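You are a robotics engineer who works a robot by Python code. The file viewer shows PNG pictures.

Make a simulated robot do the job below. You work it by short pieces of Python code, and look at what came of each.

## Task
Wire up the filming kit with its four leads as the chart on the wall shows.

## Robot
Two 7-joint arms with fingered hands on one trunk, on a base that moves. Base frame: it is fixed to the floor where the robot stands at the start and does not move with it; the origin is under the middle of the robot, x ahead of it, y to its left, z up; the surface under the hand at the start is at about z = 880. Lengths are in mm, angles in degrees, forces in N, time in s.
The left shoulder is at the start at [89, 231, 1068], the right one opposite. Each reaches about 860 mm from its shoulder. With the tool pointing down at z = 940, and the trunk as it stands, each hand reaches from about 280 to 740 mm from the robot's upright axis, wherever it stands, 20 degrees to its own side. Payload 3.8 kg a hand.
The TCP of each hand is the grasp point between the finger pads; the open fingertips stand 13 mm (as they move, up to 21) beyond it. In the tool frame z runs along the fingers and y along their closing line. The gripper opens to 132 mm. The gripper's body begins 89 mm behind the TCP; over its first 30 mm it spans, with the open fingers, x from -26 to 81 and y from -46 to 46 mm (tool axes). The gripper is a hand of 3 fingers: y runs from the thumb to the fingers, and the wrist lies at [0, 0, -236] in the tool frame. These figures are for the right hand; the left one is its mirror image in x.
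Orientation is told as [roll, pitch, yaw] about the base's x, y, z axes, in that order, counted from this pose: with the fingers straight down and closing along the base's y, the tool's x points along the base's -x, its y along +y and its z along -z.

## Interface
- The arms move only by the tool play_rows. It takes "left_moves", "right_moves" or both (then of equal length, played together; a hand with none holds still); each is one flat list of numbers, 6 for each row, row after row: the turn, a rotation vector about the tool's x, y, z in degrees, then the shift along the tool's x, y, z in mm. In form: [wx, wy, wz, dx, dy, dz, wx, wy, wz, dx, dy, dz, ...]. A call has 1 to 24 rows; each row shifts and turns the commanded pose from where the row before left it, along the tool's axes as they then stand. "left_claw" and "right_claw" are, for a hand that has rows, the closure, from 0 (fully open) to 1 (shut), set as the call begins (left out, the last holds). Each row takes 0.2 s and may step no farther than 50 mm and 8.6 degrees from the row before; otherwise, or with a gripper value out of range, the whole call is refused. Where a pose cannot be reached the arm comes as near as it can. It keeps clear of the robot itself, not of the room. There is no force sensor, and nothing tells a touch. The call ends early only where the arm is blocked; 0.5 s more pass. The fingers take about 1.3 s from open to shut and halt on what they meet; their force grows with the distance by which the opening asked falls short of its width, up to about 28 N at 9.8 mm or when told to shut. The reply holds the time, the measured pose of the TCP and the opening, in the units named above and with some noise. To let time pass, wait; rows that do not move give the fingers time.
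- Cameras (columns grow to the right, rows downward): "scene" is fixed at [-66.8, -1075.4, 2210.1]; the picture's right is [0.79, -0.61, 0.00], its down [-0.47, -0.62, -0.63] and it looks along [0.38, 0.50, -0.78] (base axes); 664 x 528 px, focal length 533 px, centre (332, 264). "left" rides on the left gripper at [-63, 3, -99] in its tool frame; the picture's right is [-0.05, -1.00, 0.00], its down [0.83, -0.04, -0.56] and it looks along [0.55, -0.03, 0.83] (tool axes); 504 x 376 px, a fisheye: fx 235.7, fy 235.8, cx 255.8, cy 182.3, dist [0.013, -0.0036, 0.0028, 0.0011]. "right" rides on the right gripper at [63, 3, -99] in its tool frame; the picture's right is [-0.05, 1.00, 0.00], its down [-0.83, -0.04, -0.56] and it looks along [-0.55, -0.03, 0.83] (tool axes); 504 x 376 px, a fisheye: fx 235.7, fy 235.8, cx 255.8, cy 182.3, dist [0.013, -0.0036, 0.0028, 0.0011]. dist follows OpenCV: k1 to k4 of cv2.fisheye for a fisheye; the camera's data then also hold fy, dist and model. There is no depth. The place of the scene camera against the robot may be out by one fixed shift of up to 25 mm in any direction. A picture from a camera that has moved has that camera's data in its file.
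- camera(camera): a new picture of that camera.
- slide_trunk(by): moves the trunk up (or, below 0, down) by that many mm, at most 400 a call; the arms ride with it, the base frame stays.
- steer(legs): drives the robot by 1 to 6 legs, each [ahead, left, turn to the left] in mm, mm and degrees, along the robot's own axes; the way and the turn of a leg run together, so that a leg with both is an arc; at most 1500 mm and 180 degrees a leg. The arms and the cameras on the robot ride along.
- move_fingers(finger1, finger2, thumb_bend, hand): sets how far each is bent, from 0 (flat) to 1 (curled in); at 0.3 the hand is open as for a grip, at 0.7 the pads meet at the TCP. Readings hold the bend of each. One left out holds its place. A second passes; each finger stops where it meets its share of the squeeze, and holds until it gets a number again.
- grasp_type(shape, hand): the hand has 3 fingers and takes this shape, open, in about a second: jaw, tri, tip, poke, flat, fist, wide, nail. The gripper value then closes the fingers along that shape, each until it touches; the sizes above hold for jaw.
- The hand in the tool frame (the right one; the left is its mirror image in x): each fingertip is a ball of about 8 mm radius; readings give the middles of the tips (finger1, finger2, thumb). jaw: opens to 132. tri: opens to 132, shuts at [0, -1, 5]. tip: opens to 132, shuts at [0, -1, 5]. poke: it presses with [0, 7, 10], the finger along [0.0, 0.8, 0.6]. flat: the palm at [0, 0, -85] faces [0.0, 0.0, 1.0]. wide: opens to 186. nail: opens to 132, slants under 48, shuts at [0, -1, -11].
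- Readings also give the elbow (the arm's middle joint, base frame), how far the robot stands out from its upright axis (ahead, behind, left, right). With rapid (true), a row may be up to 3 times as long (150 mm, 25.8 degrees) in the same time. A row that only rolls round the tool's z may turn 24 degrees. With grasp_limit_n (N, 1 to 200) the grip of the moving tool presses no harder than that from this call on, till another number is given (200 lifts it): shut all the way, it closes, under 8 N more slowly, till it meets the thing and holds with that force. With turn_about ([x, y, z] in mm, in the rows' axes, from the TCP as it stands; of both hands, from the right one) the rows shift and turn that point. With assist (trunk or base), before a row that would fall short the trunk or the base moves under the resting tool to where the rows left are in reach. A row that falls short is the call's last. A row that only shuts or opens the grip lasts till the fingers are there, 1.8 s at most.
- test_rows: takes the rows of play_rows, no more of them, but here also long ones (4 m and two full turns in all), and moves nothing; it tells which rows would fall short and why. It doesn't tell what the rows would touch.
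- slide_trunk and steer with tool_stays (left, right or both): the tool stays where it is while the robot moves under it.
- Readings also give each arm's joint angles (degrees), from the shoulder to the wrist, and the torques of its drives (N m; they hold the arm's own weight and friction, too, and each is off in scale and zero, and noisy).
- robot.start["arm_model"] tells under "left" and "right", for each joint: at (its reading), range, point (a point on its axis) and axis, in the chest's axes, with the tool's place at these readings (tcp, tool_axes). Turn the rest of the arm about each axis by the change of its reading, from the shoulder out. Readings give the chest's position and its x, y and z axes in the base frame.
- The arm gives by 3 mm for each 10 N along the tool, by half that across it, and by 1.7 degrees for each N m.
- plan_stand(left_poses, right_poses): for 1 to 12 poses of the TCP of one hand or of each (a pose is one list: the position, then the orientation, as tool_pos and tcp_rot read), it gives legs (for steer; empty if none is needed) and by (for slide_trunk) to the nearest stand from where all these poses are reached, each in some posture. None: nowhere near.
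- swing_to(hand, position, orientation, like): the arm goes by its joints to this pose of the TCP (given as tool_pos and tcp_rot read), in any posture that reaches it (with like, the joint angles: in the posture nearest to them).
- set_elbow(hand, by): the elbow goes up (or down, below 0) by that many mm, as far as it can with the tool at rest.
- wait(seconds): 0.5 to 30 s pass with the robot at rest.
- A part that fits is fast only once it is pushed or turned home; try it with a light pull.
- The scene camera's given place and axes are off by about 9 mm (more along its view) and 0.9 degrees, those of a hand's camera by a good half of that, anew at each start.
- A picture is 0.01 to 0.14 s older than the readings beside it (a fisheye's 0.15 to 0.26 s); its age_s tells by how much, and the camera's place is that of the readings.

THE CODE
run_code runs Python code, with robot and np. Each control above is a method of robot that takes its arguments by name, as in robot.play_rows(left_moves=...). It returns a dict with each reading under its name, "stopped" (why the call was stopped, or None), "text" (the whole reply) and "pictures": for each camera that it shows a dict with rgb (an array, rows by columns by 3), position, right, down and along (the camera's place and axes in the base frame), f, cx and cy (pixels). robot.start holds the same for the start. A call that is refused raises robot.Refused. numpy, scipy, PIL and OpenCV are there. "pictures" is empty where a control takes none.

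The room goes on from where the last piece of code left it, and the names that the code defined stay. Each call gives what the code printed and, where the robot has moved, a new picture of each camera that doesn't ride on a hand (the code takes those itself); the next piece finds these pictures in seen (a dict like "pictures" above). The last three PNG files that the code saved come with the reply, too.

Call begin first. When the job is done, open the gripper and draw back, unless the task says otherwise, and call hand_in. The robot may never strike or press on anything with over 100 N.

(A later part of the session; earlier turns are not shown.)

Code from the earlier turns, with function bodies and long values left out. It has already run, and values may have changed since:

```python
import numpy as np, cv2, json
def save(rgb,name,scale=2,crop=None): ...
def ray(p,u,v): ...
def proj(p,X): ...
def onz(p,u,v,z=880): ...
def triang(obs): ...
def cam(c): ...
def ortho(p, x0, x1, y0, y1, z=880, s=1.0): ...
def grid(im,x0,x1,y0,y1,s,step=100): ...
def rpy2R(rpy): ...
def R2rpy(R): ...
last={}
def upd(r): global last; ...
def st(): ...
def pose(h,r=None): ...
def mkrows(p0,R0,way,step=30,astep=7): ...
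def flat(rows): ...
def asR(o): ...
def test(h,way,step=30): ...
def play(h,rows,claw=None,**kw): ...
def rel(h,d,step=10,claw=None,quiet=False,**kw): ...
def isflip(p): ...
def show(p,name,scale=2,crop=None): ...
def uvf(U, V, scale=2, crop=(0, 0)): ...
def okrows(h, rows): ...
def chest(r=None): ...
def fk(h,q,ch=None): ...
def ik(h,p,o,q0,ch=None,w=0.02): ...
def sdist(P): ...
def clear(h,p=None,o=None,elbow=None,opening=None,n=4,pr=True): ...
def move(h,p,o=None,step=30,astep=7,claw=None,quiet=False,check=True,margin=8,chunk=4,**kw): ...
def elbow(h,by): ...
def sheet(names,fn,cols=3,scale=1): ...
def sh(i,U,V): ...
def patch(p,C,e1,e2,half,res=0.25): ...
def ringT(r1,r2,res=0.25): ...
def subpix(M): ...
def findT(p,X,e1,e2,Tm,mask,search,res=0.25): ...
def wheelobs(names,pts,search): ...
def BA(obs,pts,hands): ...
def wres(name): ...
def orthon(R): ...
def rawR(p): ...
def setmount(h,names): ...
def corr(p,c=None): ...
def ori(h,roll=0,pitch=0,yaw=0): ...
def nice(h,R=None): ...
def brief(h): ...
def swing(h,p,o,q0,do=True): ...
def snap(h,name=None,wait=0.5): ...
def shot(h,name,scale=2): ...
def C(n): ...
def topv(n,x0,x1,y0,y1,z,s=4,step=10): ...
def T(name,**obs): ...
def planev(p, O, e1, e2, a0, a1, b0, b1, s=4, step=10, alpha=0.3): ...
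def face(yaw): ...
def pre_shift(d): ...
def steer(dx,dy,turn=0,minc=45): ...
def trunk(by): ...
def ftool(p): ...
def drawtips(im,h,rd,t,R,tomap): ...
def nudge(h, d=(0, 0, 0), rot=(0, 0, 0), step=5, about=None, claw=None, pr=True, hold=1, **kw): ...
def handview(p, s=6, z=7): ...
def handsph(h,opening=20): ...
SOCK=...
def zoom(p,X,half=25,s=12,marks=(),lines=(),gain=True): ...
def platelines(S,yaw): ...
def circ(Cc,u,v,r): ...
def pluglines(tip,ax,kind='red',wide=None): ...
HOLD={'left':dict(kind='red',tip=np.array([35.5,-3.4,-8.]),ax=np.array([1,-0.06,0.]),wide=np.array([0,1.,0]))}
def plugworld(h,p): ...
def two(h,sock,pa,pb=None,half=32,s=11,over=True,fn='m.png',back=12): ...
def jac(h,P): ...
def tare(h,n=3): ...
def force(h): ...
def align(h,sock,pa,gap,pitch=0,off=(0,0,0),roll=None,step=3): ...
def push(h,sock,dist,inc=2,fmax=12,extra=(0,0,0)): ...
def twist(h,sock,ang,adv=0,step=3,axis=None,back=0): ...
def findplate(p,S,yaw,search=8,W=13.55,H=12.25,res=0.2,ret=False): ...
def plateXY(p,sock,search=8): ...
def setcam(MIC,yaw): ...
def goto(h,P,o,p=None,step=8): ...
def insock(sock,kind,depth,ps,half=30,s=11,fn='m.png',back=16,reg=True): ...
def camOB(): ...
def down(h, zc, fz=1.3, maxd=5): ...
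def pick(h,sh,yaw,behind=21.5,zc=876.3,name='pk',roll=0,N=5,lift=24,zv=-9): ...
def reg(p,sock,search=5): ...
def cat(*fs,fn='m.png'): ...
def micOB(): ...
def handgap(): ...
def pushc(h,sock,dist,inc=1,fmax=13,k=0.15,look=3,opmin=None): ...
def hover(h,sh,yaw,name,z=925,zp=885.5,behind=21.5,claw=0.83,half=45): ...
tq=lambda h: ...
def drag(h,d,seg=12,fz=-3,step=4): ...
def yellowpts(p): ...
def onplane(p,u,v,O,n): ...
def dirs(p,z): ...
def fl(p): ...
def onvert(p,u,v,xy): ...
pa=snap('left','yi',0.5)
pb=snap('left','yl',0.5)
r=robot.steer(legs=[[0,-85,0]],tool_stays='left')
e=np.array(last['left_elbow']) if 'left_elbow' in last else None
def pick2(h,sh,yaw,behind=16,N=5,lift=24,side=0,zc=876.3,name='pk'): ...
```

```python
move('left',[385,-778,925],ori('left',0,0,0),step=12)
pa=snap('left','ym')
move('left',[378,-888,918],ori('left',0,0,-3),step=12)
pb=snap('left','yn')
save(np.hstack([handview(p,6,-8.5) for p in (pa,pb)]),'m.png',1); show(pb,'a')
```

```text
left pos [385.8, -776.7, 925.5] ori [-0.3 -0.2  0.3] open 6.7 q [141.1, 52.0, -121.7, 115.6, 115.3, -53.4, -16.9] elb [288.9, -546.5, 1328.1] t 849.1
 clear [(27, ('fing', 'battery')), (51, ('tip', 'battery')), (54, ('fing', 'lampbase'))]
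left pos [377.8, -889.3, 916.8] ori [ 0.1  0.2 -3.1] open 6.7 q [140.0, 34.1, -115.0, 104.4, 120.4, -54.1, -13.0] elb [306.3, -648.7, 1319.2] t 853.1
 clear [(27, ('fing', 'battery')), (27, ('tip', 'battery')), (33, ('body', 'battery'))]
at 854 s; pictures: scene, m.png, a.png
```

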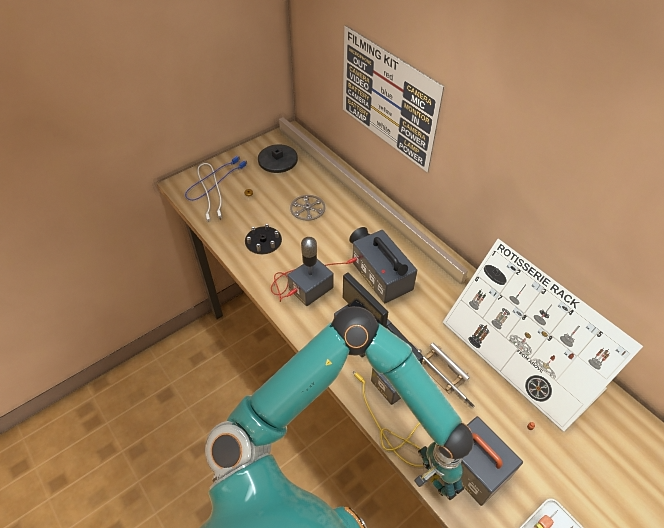

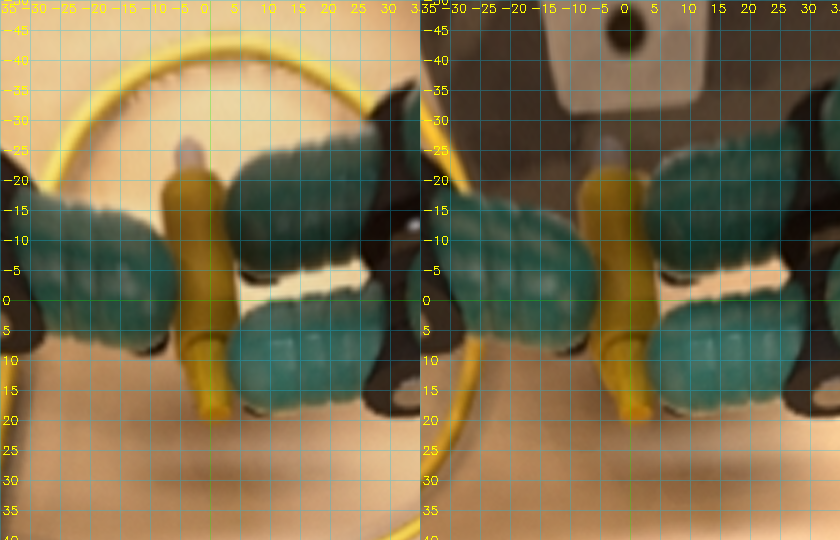

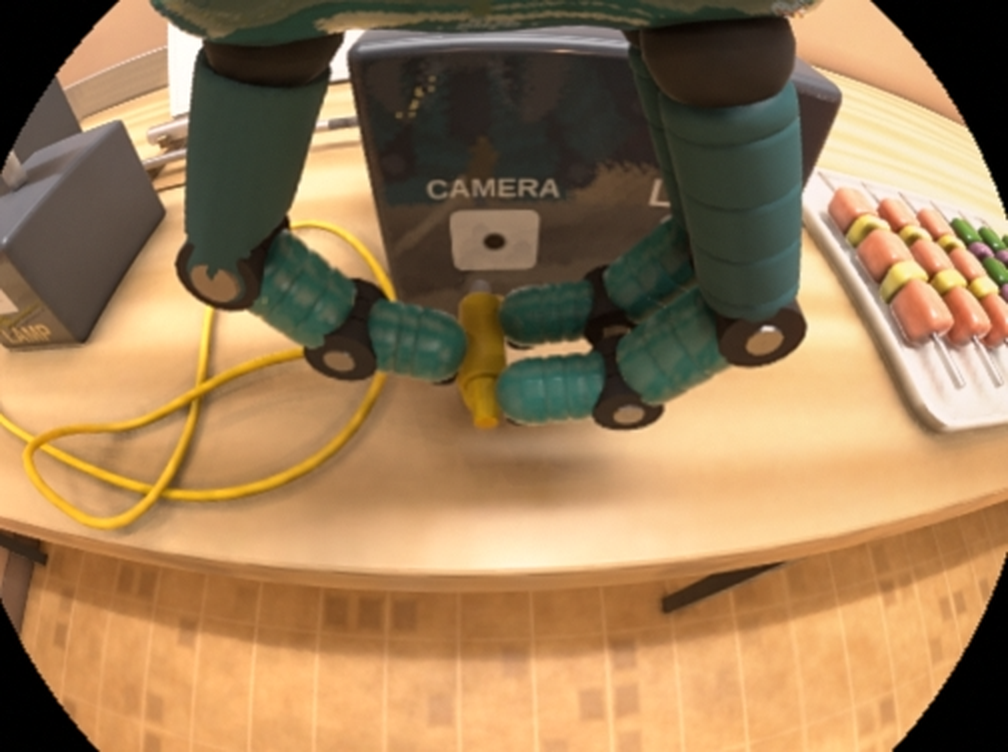

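```python
print(plateXY(pb,'BCAM'))
print(SOCK['BCAM'])
HOLD['left']=dict(kind='yellow',tip=np.array([26.3,-3.4,-8.6]),ax=np.array([1,-0.09,0])/np.linalg.norm([1,-0.09,0]),wide=np.array([0,1.,0]))
move('right',[350,-1075,1000],ori('right',0,-10,80),claw=0.45)
move('right',[365,-1040,925],ori('right',0,-20,80),step=15)
print(handgap())
pr=snap('right','yo'); show(pr,'a')
pa=snap('left','yp')
two('left','BCAM',pa,pr)
```

```text
BCAM shift [0.4 1. ] score 6.6 [ 421.8 -890.8  925.9]
[ 421.8 -890.8  925.9]
(array([ 423. , -890.4,  925.9]), 0.5)
right pos [351.0, -1073.2, 1001.0] ori [  0.1 -10.2  80.1] open 72.1 q [122.4, 87.7, -90.7, 128.3, 112.0, -72.6, -106.9] elb [188.1, -1368.5, 1260.6] t 855.7
 clear [(76, ('tip', 'tray')), (86, ('tip', 'battery')), (89, ('fing', 'battery'))]
right pos [364.1, -1041.2, 924.2] ori [ -0.4 -19.6  80.2] open 72.0 q [115.5, 85.2, -97.6, 129.9, 102.9, -53.3, -106.5] elb [207.4, -1368.4, 1232.3] t 857.3
 clear [(25, ('fing', 'tray')), (25, ('tip', 'tray')), (50, ('tip', 'battery'))]
hand gap 80
None
tip [ 404.1 -886.9  925.3] ax [0.999, 0.036, -0.002]
at 858 s; pictures: scene, a.png, m.png
```

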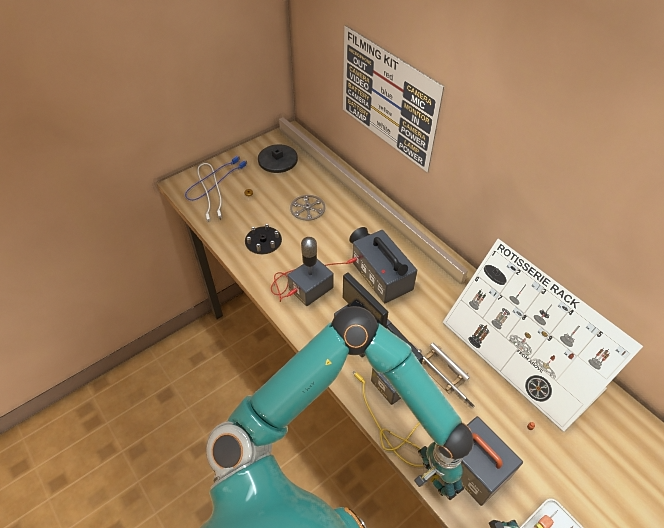

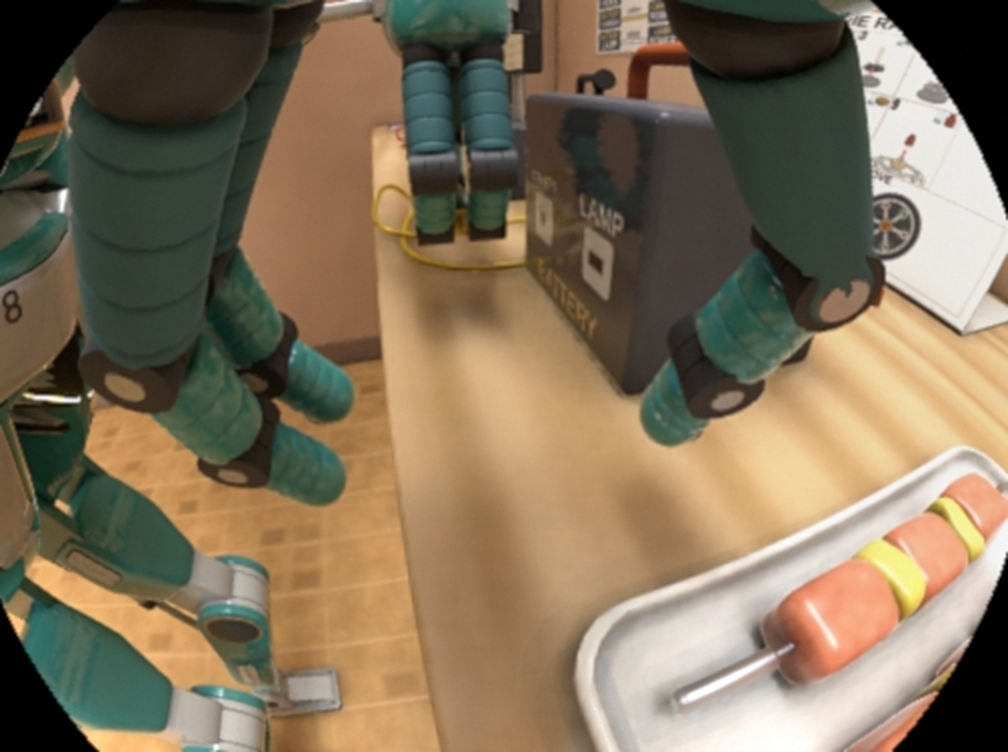

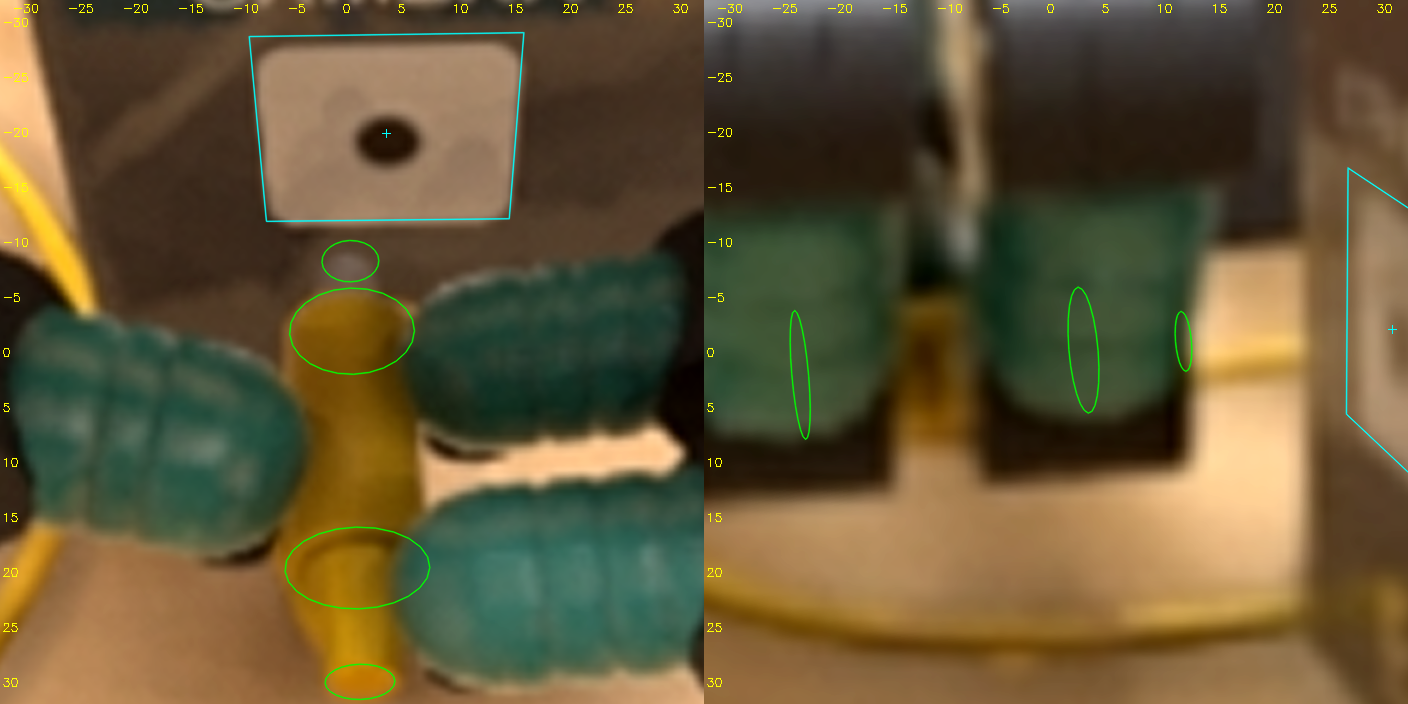

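```python
SOCK['BCAM']=(np.array([423.,-890.6,925.1]),0.5)
HOLD['left']['tip']=np.array([26.0,-3.4,-7.8])
align('left','BCAM',pa,3.0)
pa=snap('left','yp'); pr=snap('right','yo',0.5)
two('left','BCAM',pa,pr)
```

```text
shift [16.2 -3.7  0.6] turn [ 0.  -0.1 -1.6]
tip [ 419.8 -892.2  926. ] ax [1.0, 0.0, -0.001]
at 861 s; pictures: scene, m.png
```

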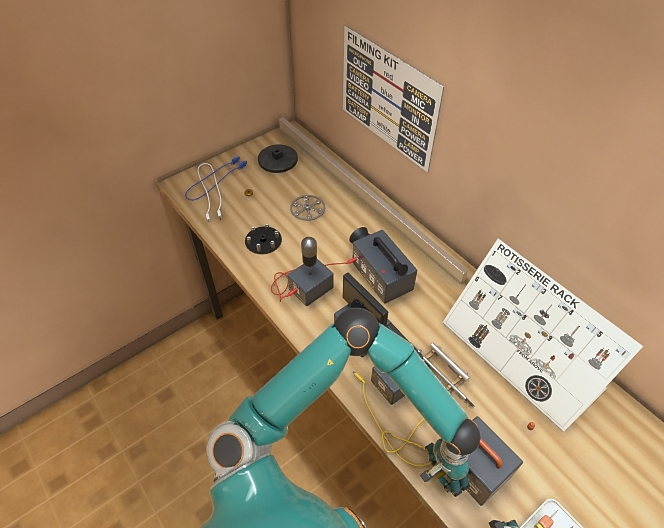

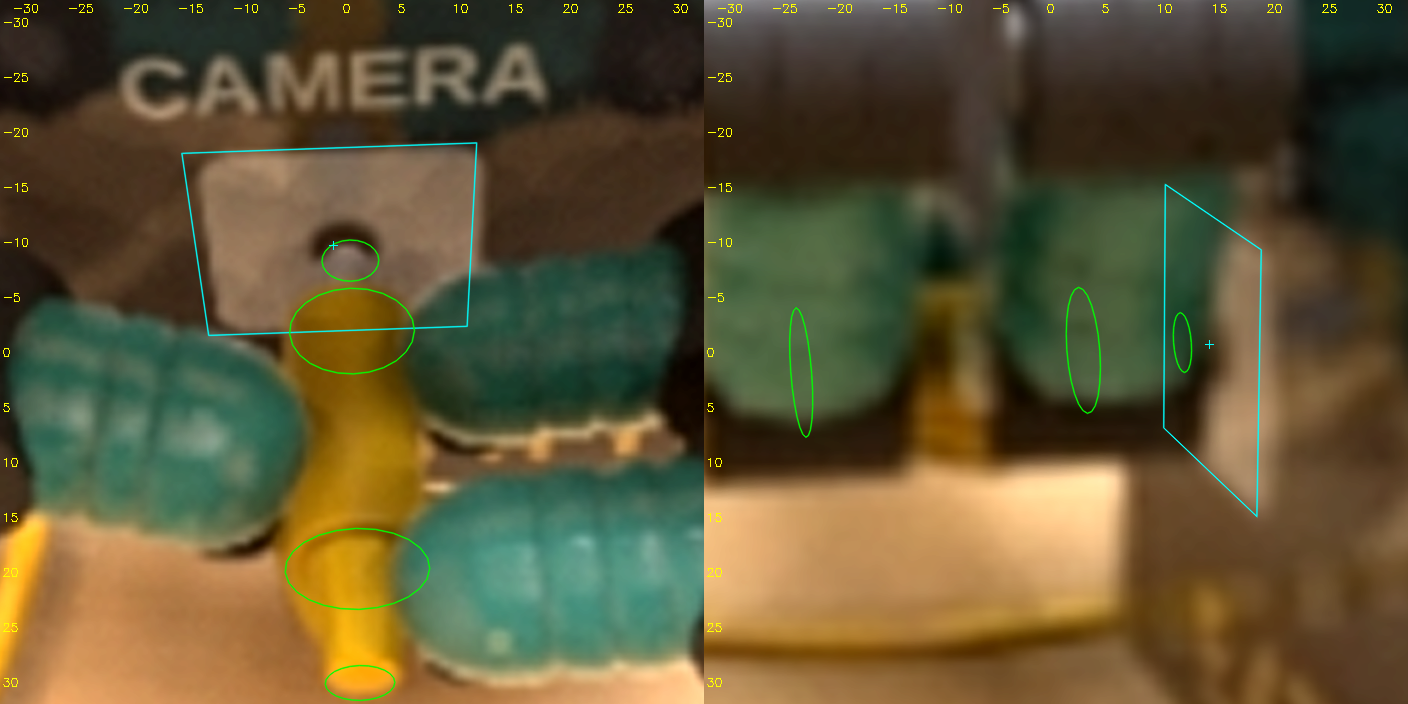

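```python
nudge('left',(0,0.5,0),pr=False)
tare('left')
push('left','BCAM',9,inc=1.5,fmax=3.5)
pa=snap('left','yp'); pr=snap('right','yo',0.5)
two('left','BCAM',pa,pr)
```

```text
s 1.5 moved 1.6 F [-0.  -0.2 -1. ] op 6.7
s 3.0 moved 4.2 F [-0.   0.1  0.2] op 6.7
s 4.5 moved 5.3 F [0.2 0.3 0.9] op 6.7
s 6.0 moved 6.8 F [ 1.6  0.2 -0.1] op 6.4
s 7.5 moved 6.2 F [ 2.7 -0.1 -0.4] op 6.1
s 9.0 moved 6.8 F [3.7 0.4 0.2] op 5.4
tip [ 426.5 -890.5  927.7] ax [1.0, 0.001, -0.003]
at 868 s; pictures: scene, m.png
```

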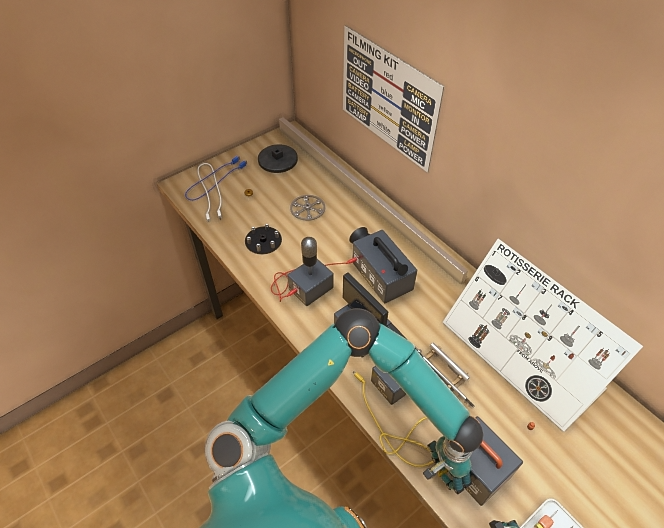

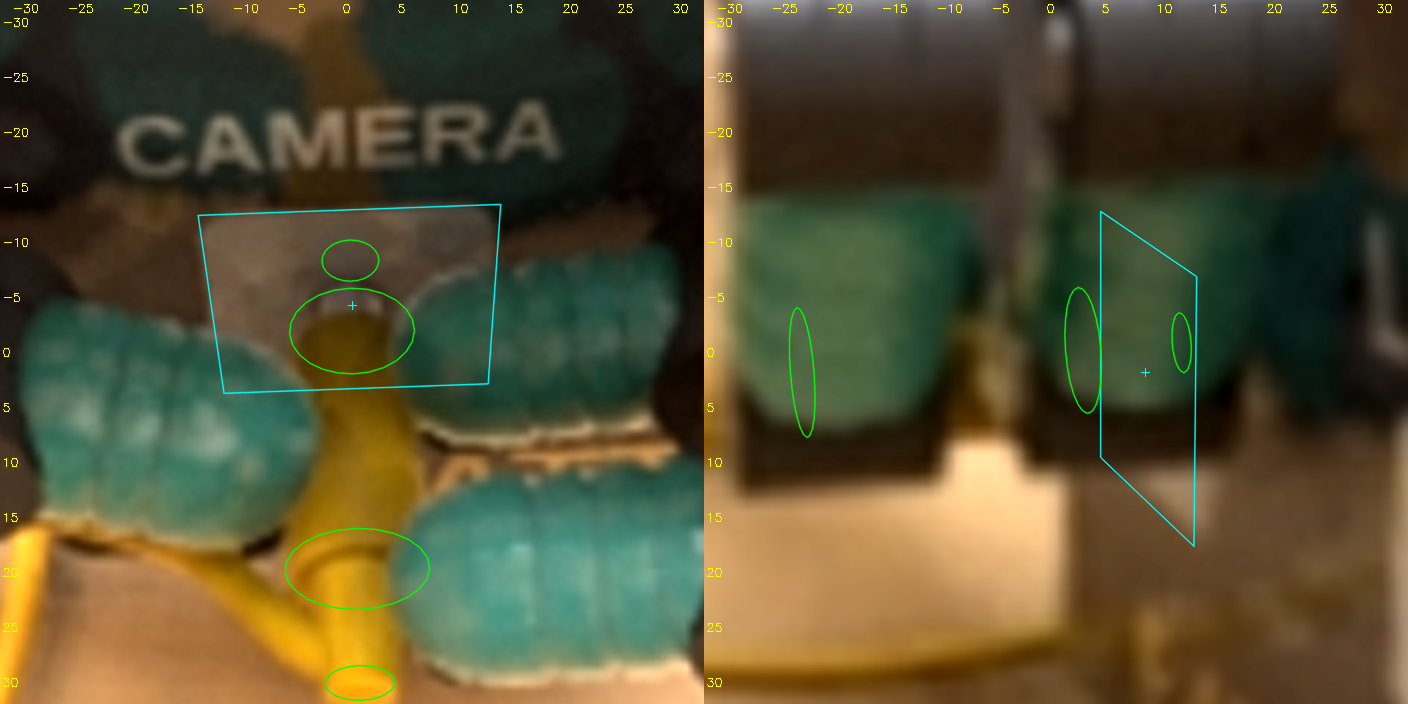

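```python
nudge('left',(-1.8,0,-2.2),pr=True); print(force('left'))
pa=snap('left','yp'); pr=snap('right','yo',0.5)
insock('BCAM','yellow',3,[pa,pr])
save(zoom(pa,SOCK['BCAM'][0]+[-8,0,0],half=16,s=24),'a.png',1)
```

```text
left [401.1, -892.0, 916.8] [ 0.   0.  -5.1] op 5.4 tq [14.19, 4.73, 4.18, -3.23, -0.26, 0.2, 0.04] tips [[-12.6, 9.5, -11.1], [12.4, 8.4, -11.6], [0.4, -13.0, -11.8]]
[ 1.5 -0.1 -2.1]
BCAM shift [ 0.4 -0.8] score 3.1 [ 423.8 -891.   925.1]
BCAM shift [-5.  -4.4] score 0.7 [ 428.1 -869.5  925.1]
Traceback (most recent call last):
  File "code133", line 4, in <module>
    save(zoom(pa,SOCK['BCAM'][0]+[-8,0,0],half=16,s=24),'a.png',1)
    ~~~~^^^^^^^^^^^^^^^^^^^^^^^^^^^^^^^^^^^^^^^^^^^^^^^^^^^^^^^^^^
  File "code1", line 6, in save
    im=Image.fromarray(np.asarray(rgb).astype(np.uint8))
                       ~~~~~~~~~~^^^^^
ValueError: setting an array element with a sequence. The requested array has an inhomogeneous shape after 1 dimensions. The detected shape was (2,) + inhomogeneous part.
at 870 s; pictures: scene, m.png
```

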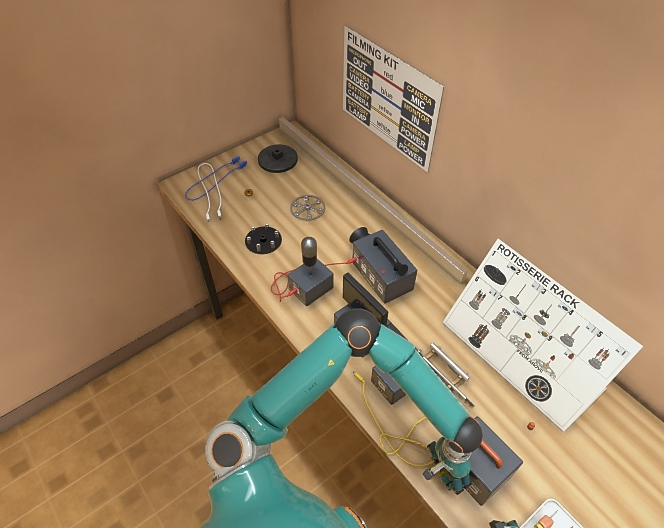

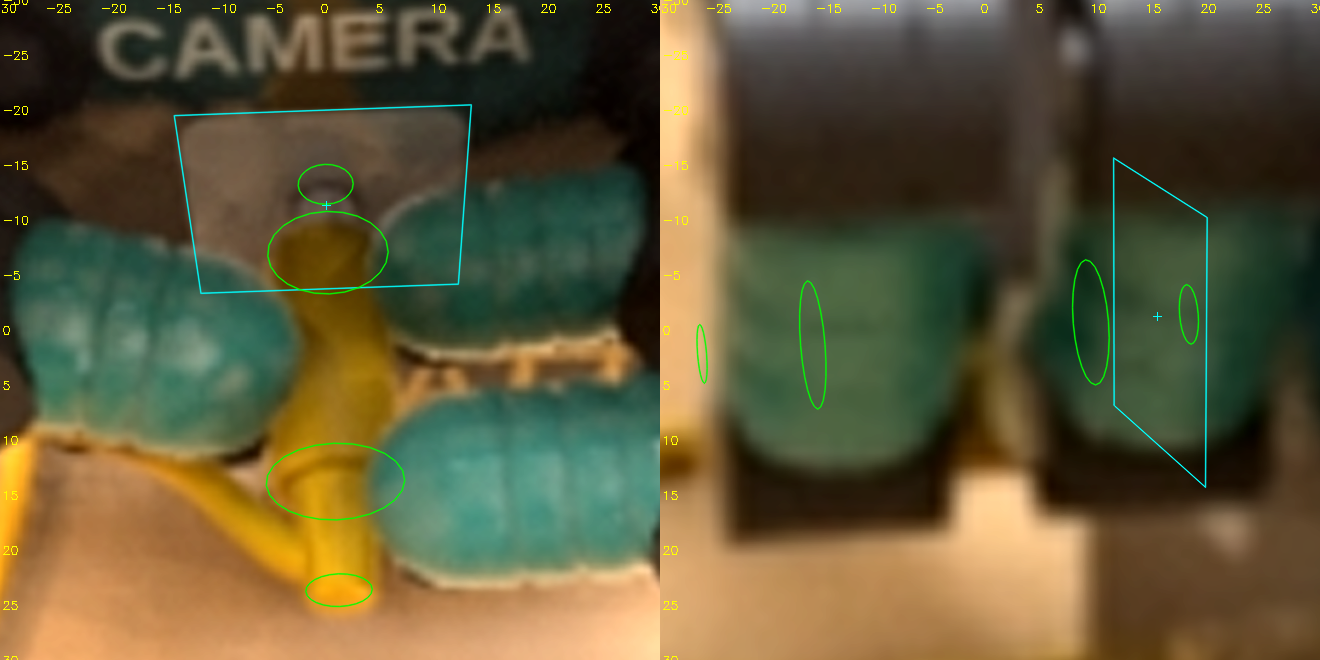

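```python
nudge('left',(-12,0,0),step=4)
pa=snap('left','yq')
move('left',[371,-889,905],ori('left',0,0,-3),step=8,margin=2)
tare('left')
goto('left',[371,-889,880],ori('left',0,0,-3),step=5)
down('left',876.3,maxd=6)
pb=snap('left','yr')
nudge('left',claw=0.875,hold=5)
pc=snap('left','ys')
save(np.hstack([handview(p,6,-8.5) for p in (pa,pb,pc)]),'m.png',1)
```

```text
left [390.1, -891.4, 916.7] [ 0.   0.1 -5.1] op 5.3 tq [14.9, 4.52, 4.89, -2.84, 0.02, 0.13, 0.02] tips [[-12.6, 9.5, -11.1], [12.4, 8.4, -11.6], [0.4, -13.0, -11.8]]
left pos [369.3, -890.2, 904.4] ori [ 0.  -0.2 -2.7] open 5.3 q [137.6, 32.8, -115.6, 105.6, 117.5, -51.7, -10.0] elb [313.4, -651.0, 1310.3] t 872.0
 clear [(26, ('hbox', 'battery')), (34, ('body', 'battery')), (35, ('fing', 'battery'))]
touch [371.8, -888.4, 878.9] [-0.2 -0.4 -4.2]
left [372.2, -889.4, 879.1] [ 0.3  0.  -3.1] op 17.1 tq [12.9, 4.67, 2.95, -1.92, 0.04, -0.31, -0.04] tips [[-12.2, 15.8, -11.1], [11.7, 15.8, -11.1], [1.0, -16.8, -11.8]]
at 881 s; pictures: scene, m.png
```

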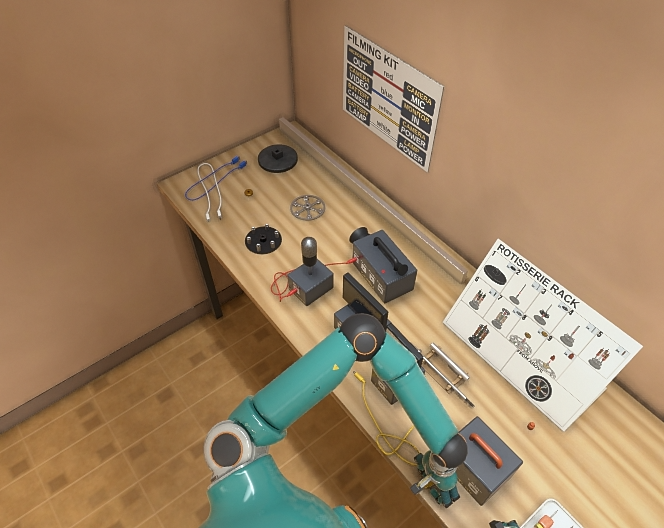

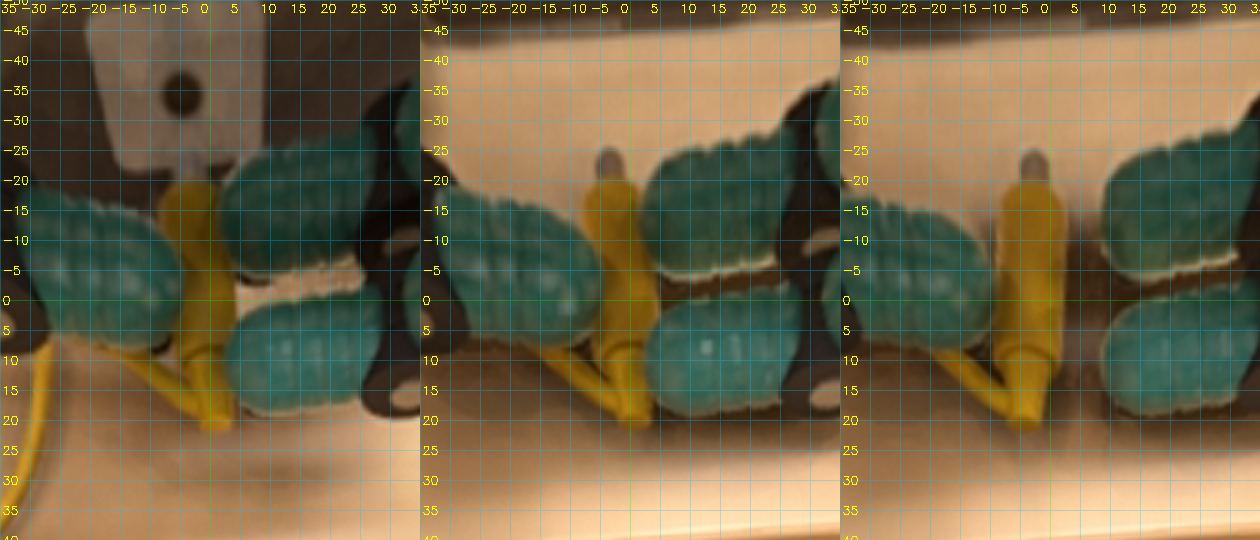

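```python
nudge('left',(-1,2,0),pr=False)
nudge('left',claw=1.0,grasp_limit_n=5,hold=5)
nudge('left',(0,0,5),pr=False)
pa=snap('left','yq',0.5)
nudge('left',(0,-50,0),rot=(0,0,-15),step=10)
pb=snap('left','yr',0.5)
save(np.hstack([handview(p,6,-8.5) for p in (pa,pb)]),'m.png',1); show(pb,'a')
```

```text
left [370.3, -885.0, 879.0] [ 0.2  0.1 -3.1] op 6.5 tq [13.5, 4.44, 4.65, -2.06, 0.2, 0.41, 0.03] tips [[-11.7, 9.3, -11.3], [11.8, 9.3, -11.5], [-0.4, -13.8, -12.1]]
left [369.2, -935.6, 882.4] [  0.3   0.2 -18. ] op 5.8 tq [14.61, 5.43, 4.77, -2.4, -0.05, 0.19, 0.05] tips [[-11.7, 9.3, -11.3], [11.8, 9.3, -11.5], [-0.3, -14.2, -12.7]]
at 886 s; pictures: scene, m.png, a.png
```

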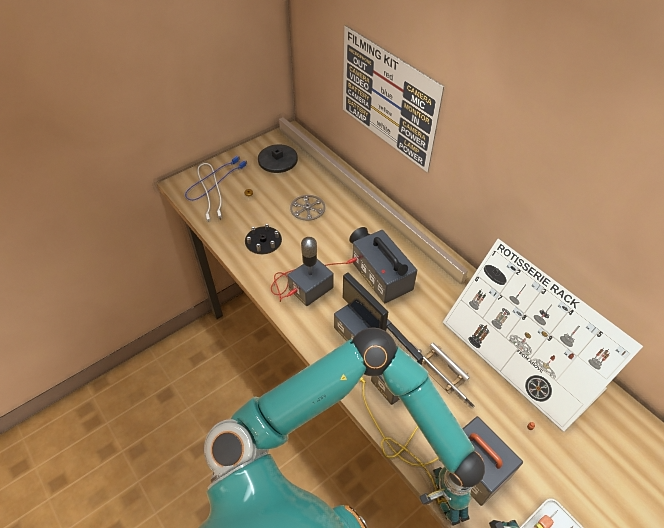

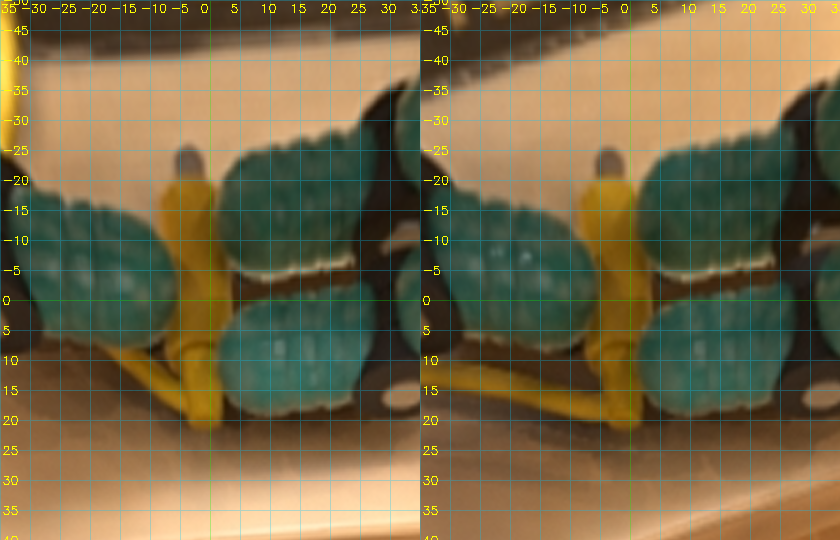

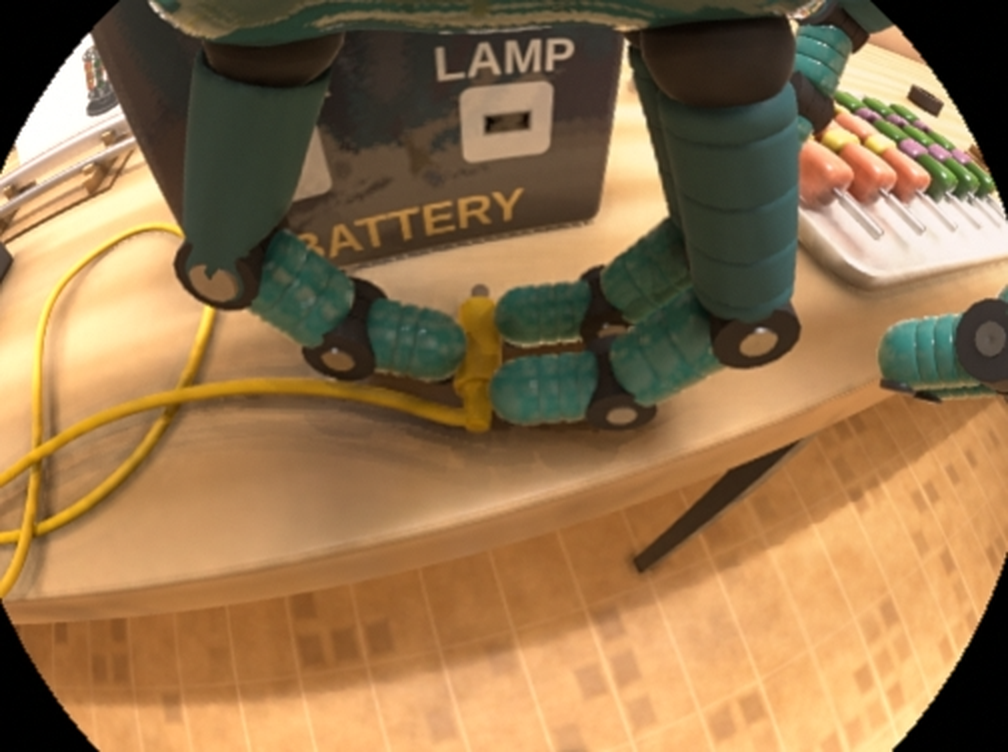

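```python
move('right',[370,-1075,1010],ori('right',0,-10,70),step=20)
nudge('left',(3,-6,0),rot=(0,0,-17),step=6)
tare('left')
P,Rl=pose('left')
nudge('left',(0,0,878.8-P[2]),pr=False)
down('left',876.3,maxd=6)
pa=snap('left','yq',0.5)
nudge('left',claw=0.875,hold=5)
pb=snap('left','yr',0.5)
save(np.hstack([handview(p,6,-8.8) for p in (pa,pb)]),'m.png',1)
```

```text
right pos [368.8, -1074.3, 1010.4] ori [-0.1 -9.9 69.7] open 72.0 q [123.1, 86.0, -91.7, 125.3, 110.9, -72.9, -97.5] elb [194.7, -1364.7, 1270.4] t 887.5
 clear [(86, ('tip', 'tray')), (92, ('tip', 'battery')), (101, ('fing', 'battery'))]
left [372.8, -941.9, 882.7] [  0.2   0.2 -35.5] op 5.8 tq [14.81, 6.14, 5.27, -2.65, 0.02, 0.08, -0.01] tips [[-11.7, 9.3, -11.3], [11.8, 9.3, -11.5], [-0.3, -14.2, -12.7]]
touch [372.5, -941.6, 878.4] [-0.1  0.2 -2.7]
left [373.2, -942.6, 878.1] [  0.    0.3 -35.2] op 16.8 tq [14.9, 5.69, 5.08, -2.47, 0.04, 0.1, 0.0] tips [[-11.9, 15.8, -10.5], [11.3, 15.6, -11.7], [-0.1, -18.0, -12.2]]
at 895 s; pictures: scene, m.png
```

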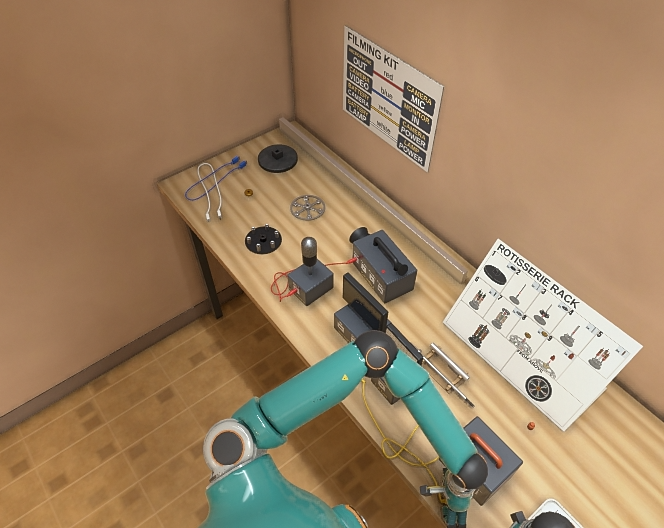

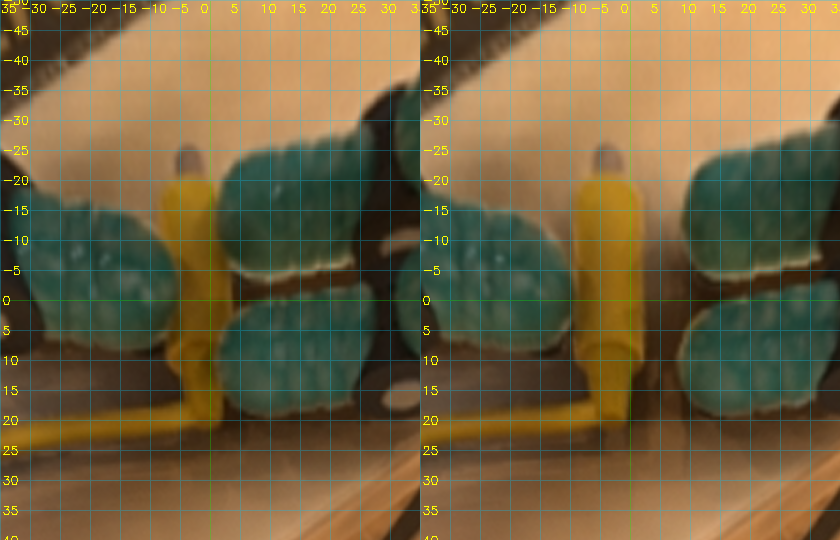

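```python
P,Rl=pose('left')
nudge('left',(0,0,1.5),pr=False)
nudge('left',Rl@np.array([-7,-2.5,0]),pr=False)
tare('left')
down('left',876.3,maxd=6)
pa=snap('left','yq',0.5)
nudge('left',claw=1.0,grasp_limit_n=5,hold=5)
pb=snap('left','yr',0.5)
save(np.hstack([handview(p,6,-8.8) for p in (pa,pb)]),'m.png',1)
```

```text
touch [369.1, -936.1, 876.7] [ 0.2  0.1 -1.8]
left [369.0, -936.0, 876.5] [  0.2   0.3 -35.2] op 6.9 tq [13.66, 5.68, 4.33, -2.19, 0.03, 0.0, -0.01] tips [[-12.0, 9.8, -10.7], [12.7, 11.0, -10.7], [0.4, -13.4, -11.8]]
at 902 s; pictures: scene, m.png
```

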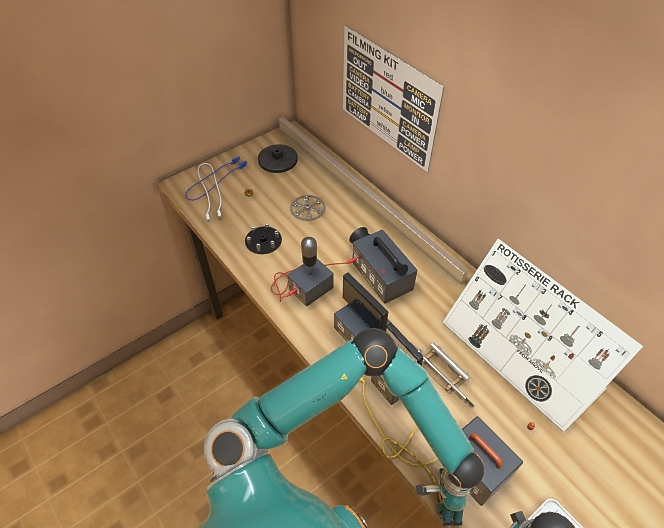

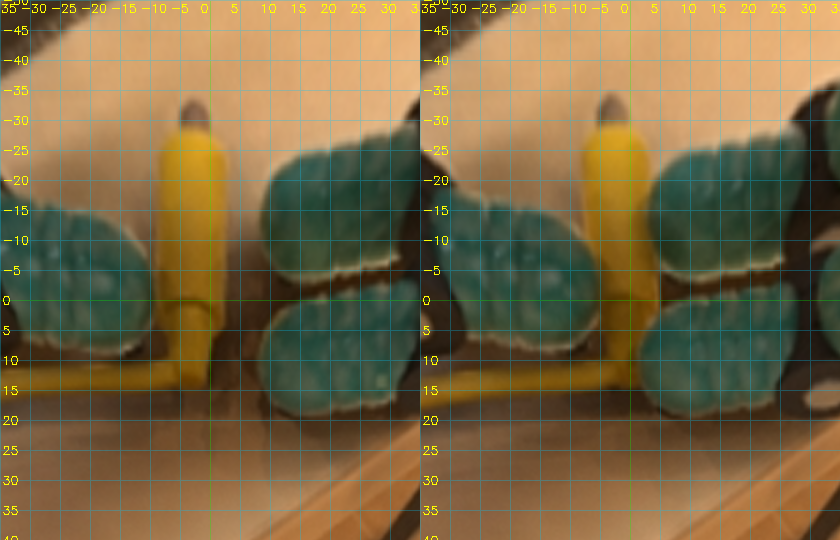

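```python
nudge('left',(0,0,24),step=8)
move('left',[375,-905,960],ori('left',0,0,-45),step=15)
pa=snap('left','h1',0.5)
move('left',[400,-880,1060],ori('left',0,0,-70),step=15)
pb=snap('left','h2',0.5); pr=snap('right','h3',0.5)
show(pb,'a'); show(pr,'b'); save(np.hstack([handview(p,6,-8.8) for p in (pa,pb)]),'m.png',1)
```

```text
left [369.8, -936.5, 900.4] [  0.1   0.4 -35.3] op 6.3 tq [14.75, 5.63, 5.23, -2.84, 0.13, 0.02, -0.04] tips [[-12.0, 9.8, -10.7], [12.7, 11.0, -10.7], [0.4, -13.4, -11.8]]
Traceback (most recent call last):
  File "code138", line 2, in <module>
    move('left',[375,-905,960],ori('left',0,0,-45),step=15)
    ~~~~^^^^^^^^^^^^^^^^^^^^^^^^^^^^^^^^^^^^^^^^^^^^^^^^^^^
  File "code15", line 13, in move
    if b[0][0]<margin: raise RuntimeError('hand too near at t=%.1f %s'%(t,b))
                       ^^^^^^^^^^^^^^^^^^^^^^^^^^^^^^^^^^^^^^^^^^^^^^^^^^^^^^
RuntimeError: hand too near at t=0.5 [(7, ('fing', 'battery')), (27, ('tip', 'battery')), (40, ('body', 'battery')), (51, ('hbox', 'battery'))]
at 903 s; pictures: scene
```

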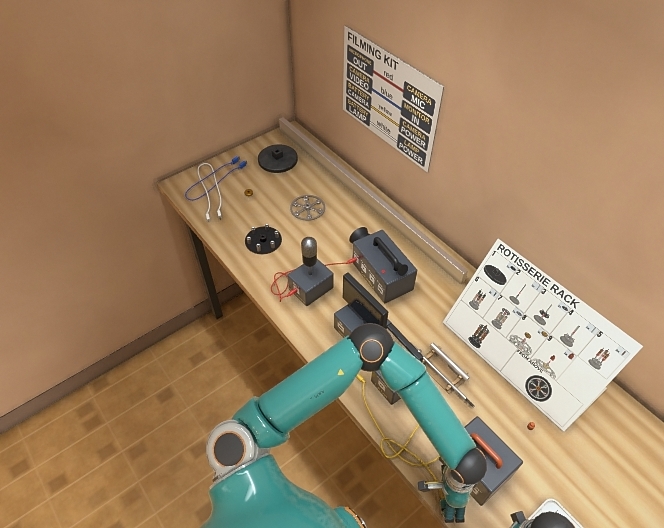

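```python
move('left',[362,-880,990],ori('left',0,0,-35),step=15)
pa=snap('left','h1',0.5)
move('left',[400,-860,1055],ori('left',0,0,-65),step=15)
pb=snap('left','h2',0.5); pr=snap('right','h3',0.5)
show(pb,'a'); show(pr,'b'); save(np.hstack([handview(p,6,-8.8) for p in (pa,pb)]),'m.png',1)
```

```text
left pos [359.9, -878.8, 990.0] ori [ -0.1   0.  -34.9] open 6.3 q [142.5, 42.2, -104.6, 108.1, 121.5, -65.8, -42.8] elb [297.4, -608.6, 1335.2] t 906.5
 clear [(41, ('fing', 'battery')), (44, ('tip', 'battery')), (79, ('fing', 'bathandle'))]
left pos [400.2, -859.8, 1054.5] ori [  0.2  -0.3 -64.8] open 6.3 q [140.0, 46.8, -96.4, 98.7, 122.5, -79.3, -80.4] elb [293.8, -582.4, 1328.2] t 908.6
 clear [(58, ('fing', 'bathandle')), (60, ('tip', 'bathandle')), (71, ('tip', 'battery'))]
at 910 s; pictures: scene, a.png, b.png, m.png
```

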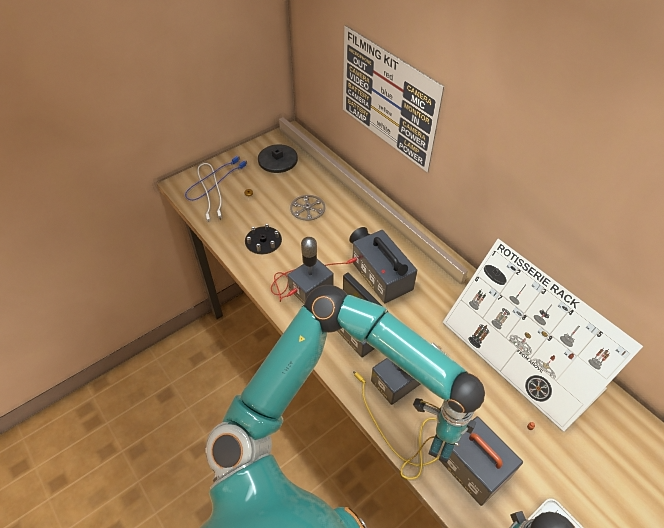

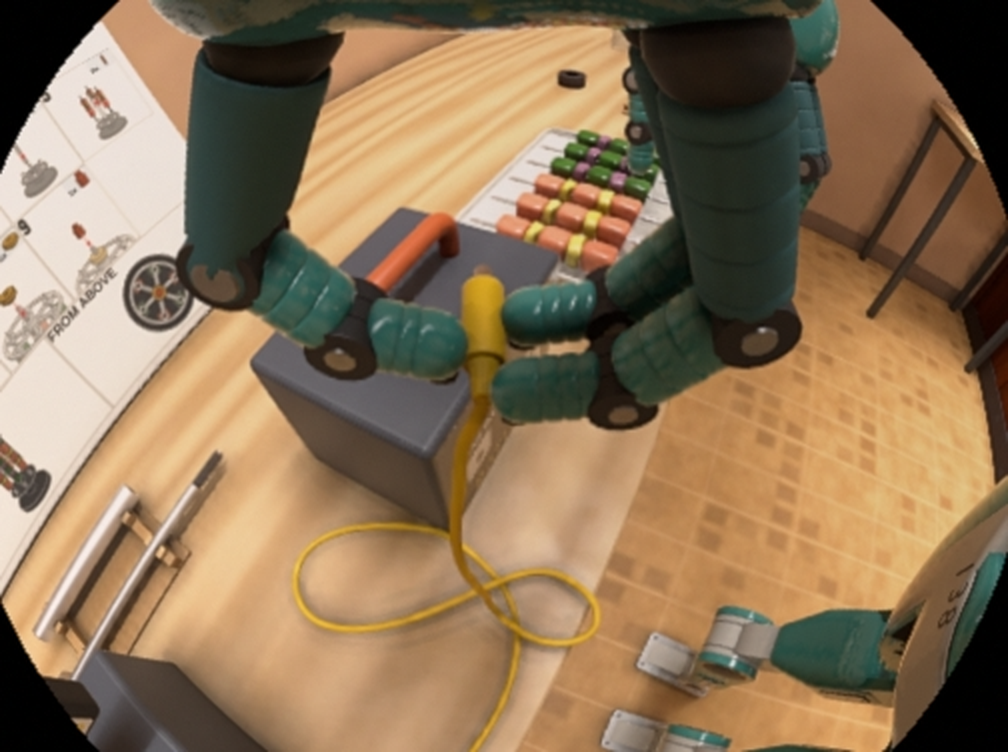

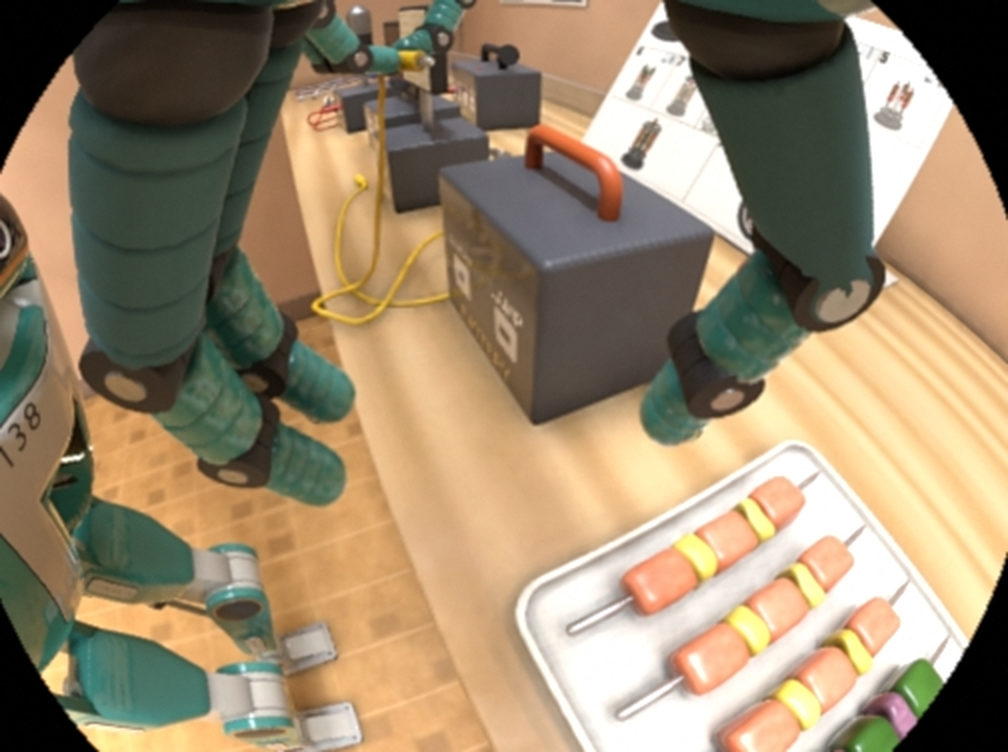

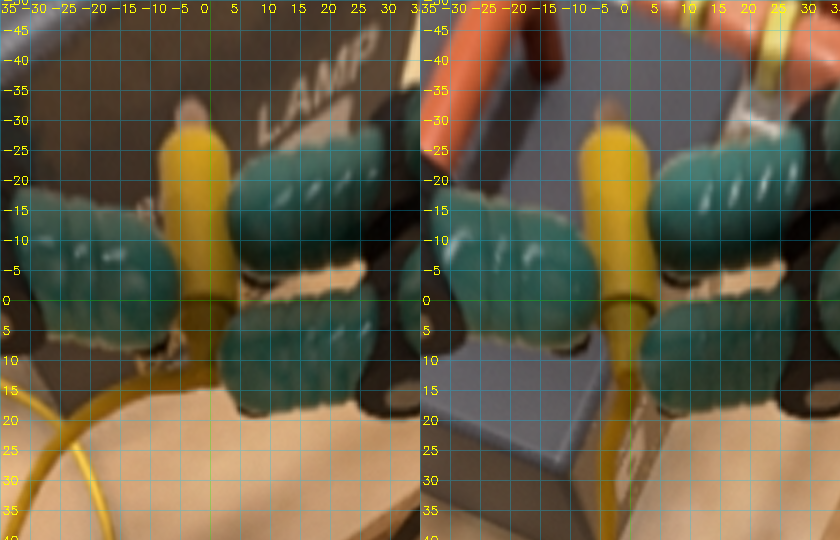

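```python
def orange_line(p,box):
    rgb=p['rgb'][::-1,::-1].astype(float); R_,G_,B_=rgb[...,0],rgb[...,1],rgb[...,2]
    m=(R_>1.45*G_)&(R_>1.5*B_)&(R_>70)
    return m
def plane_of(p,UV1,UV2):
    d1=ray(p,*uvf(*UV1)); d2=ray(p,*uvf(*UV2)); n=np.cross(d1,d2); n/=np.linalg.norm(n); return n,n@np.array(p['position'])
n1,c1=plane_of(pb,(380,279),(428,231)); n2,c2=plane_of(pr,(548,136),(594,158))
for y in (-890,-920,-950):
    xz=np.linalg.solve([[n1[0],n1[2]],[n2[0],n2[2]]],[c1-n1[1]*y,c2-n2[1]*y]); print(y,xz.round(1))
a=planev(pr,np.array([478,-923,1000.]),np.array([0,-1.,0]),np.array([0,0,1.]),-60,60,-20,40,s=8,step=10)
b=topv(pb,450,510,-983,-863,1012,s=8,step=10)
save(a,'a.png',1); save(b,'b.png',1); print(np.round(pb['position']),np.round(pr['position']))
```

```text
-890 [ 485.  1011.9]
-920 [ 483.3 1013.8]
-950 [ 481.6 1015.8]
[ 364. -798. 1156.] [  342. -1140.  1094.]
at 910 s; pictures: a.png, b.png
```

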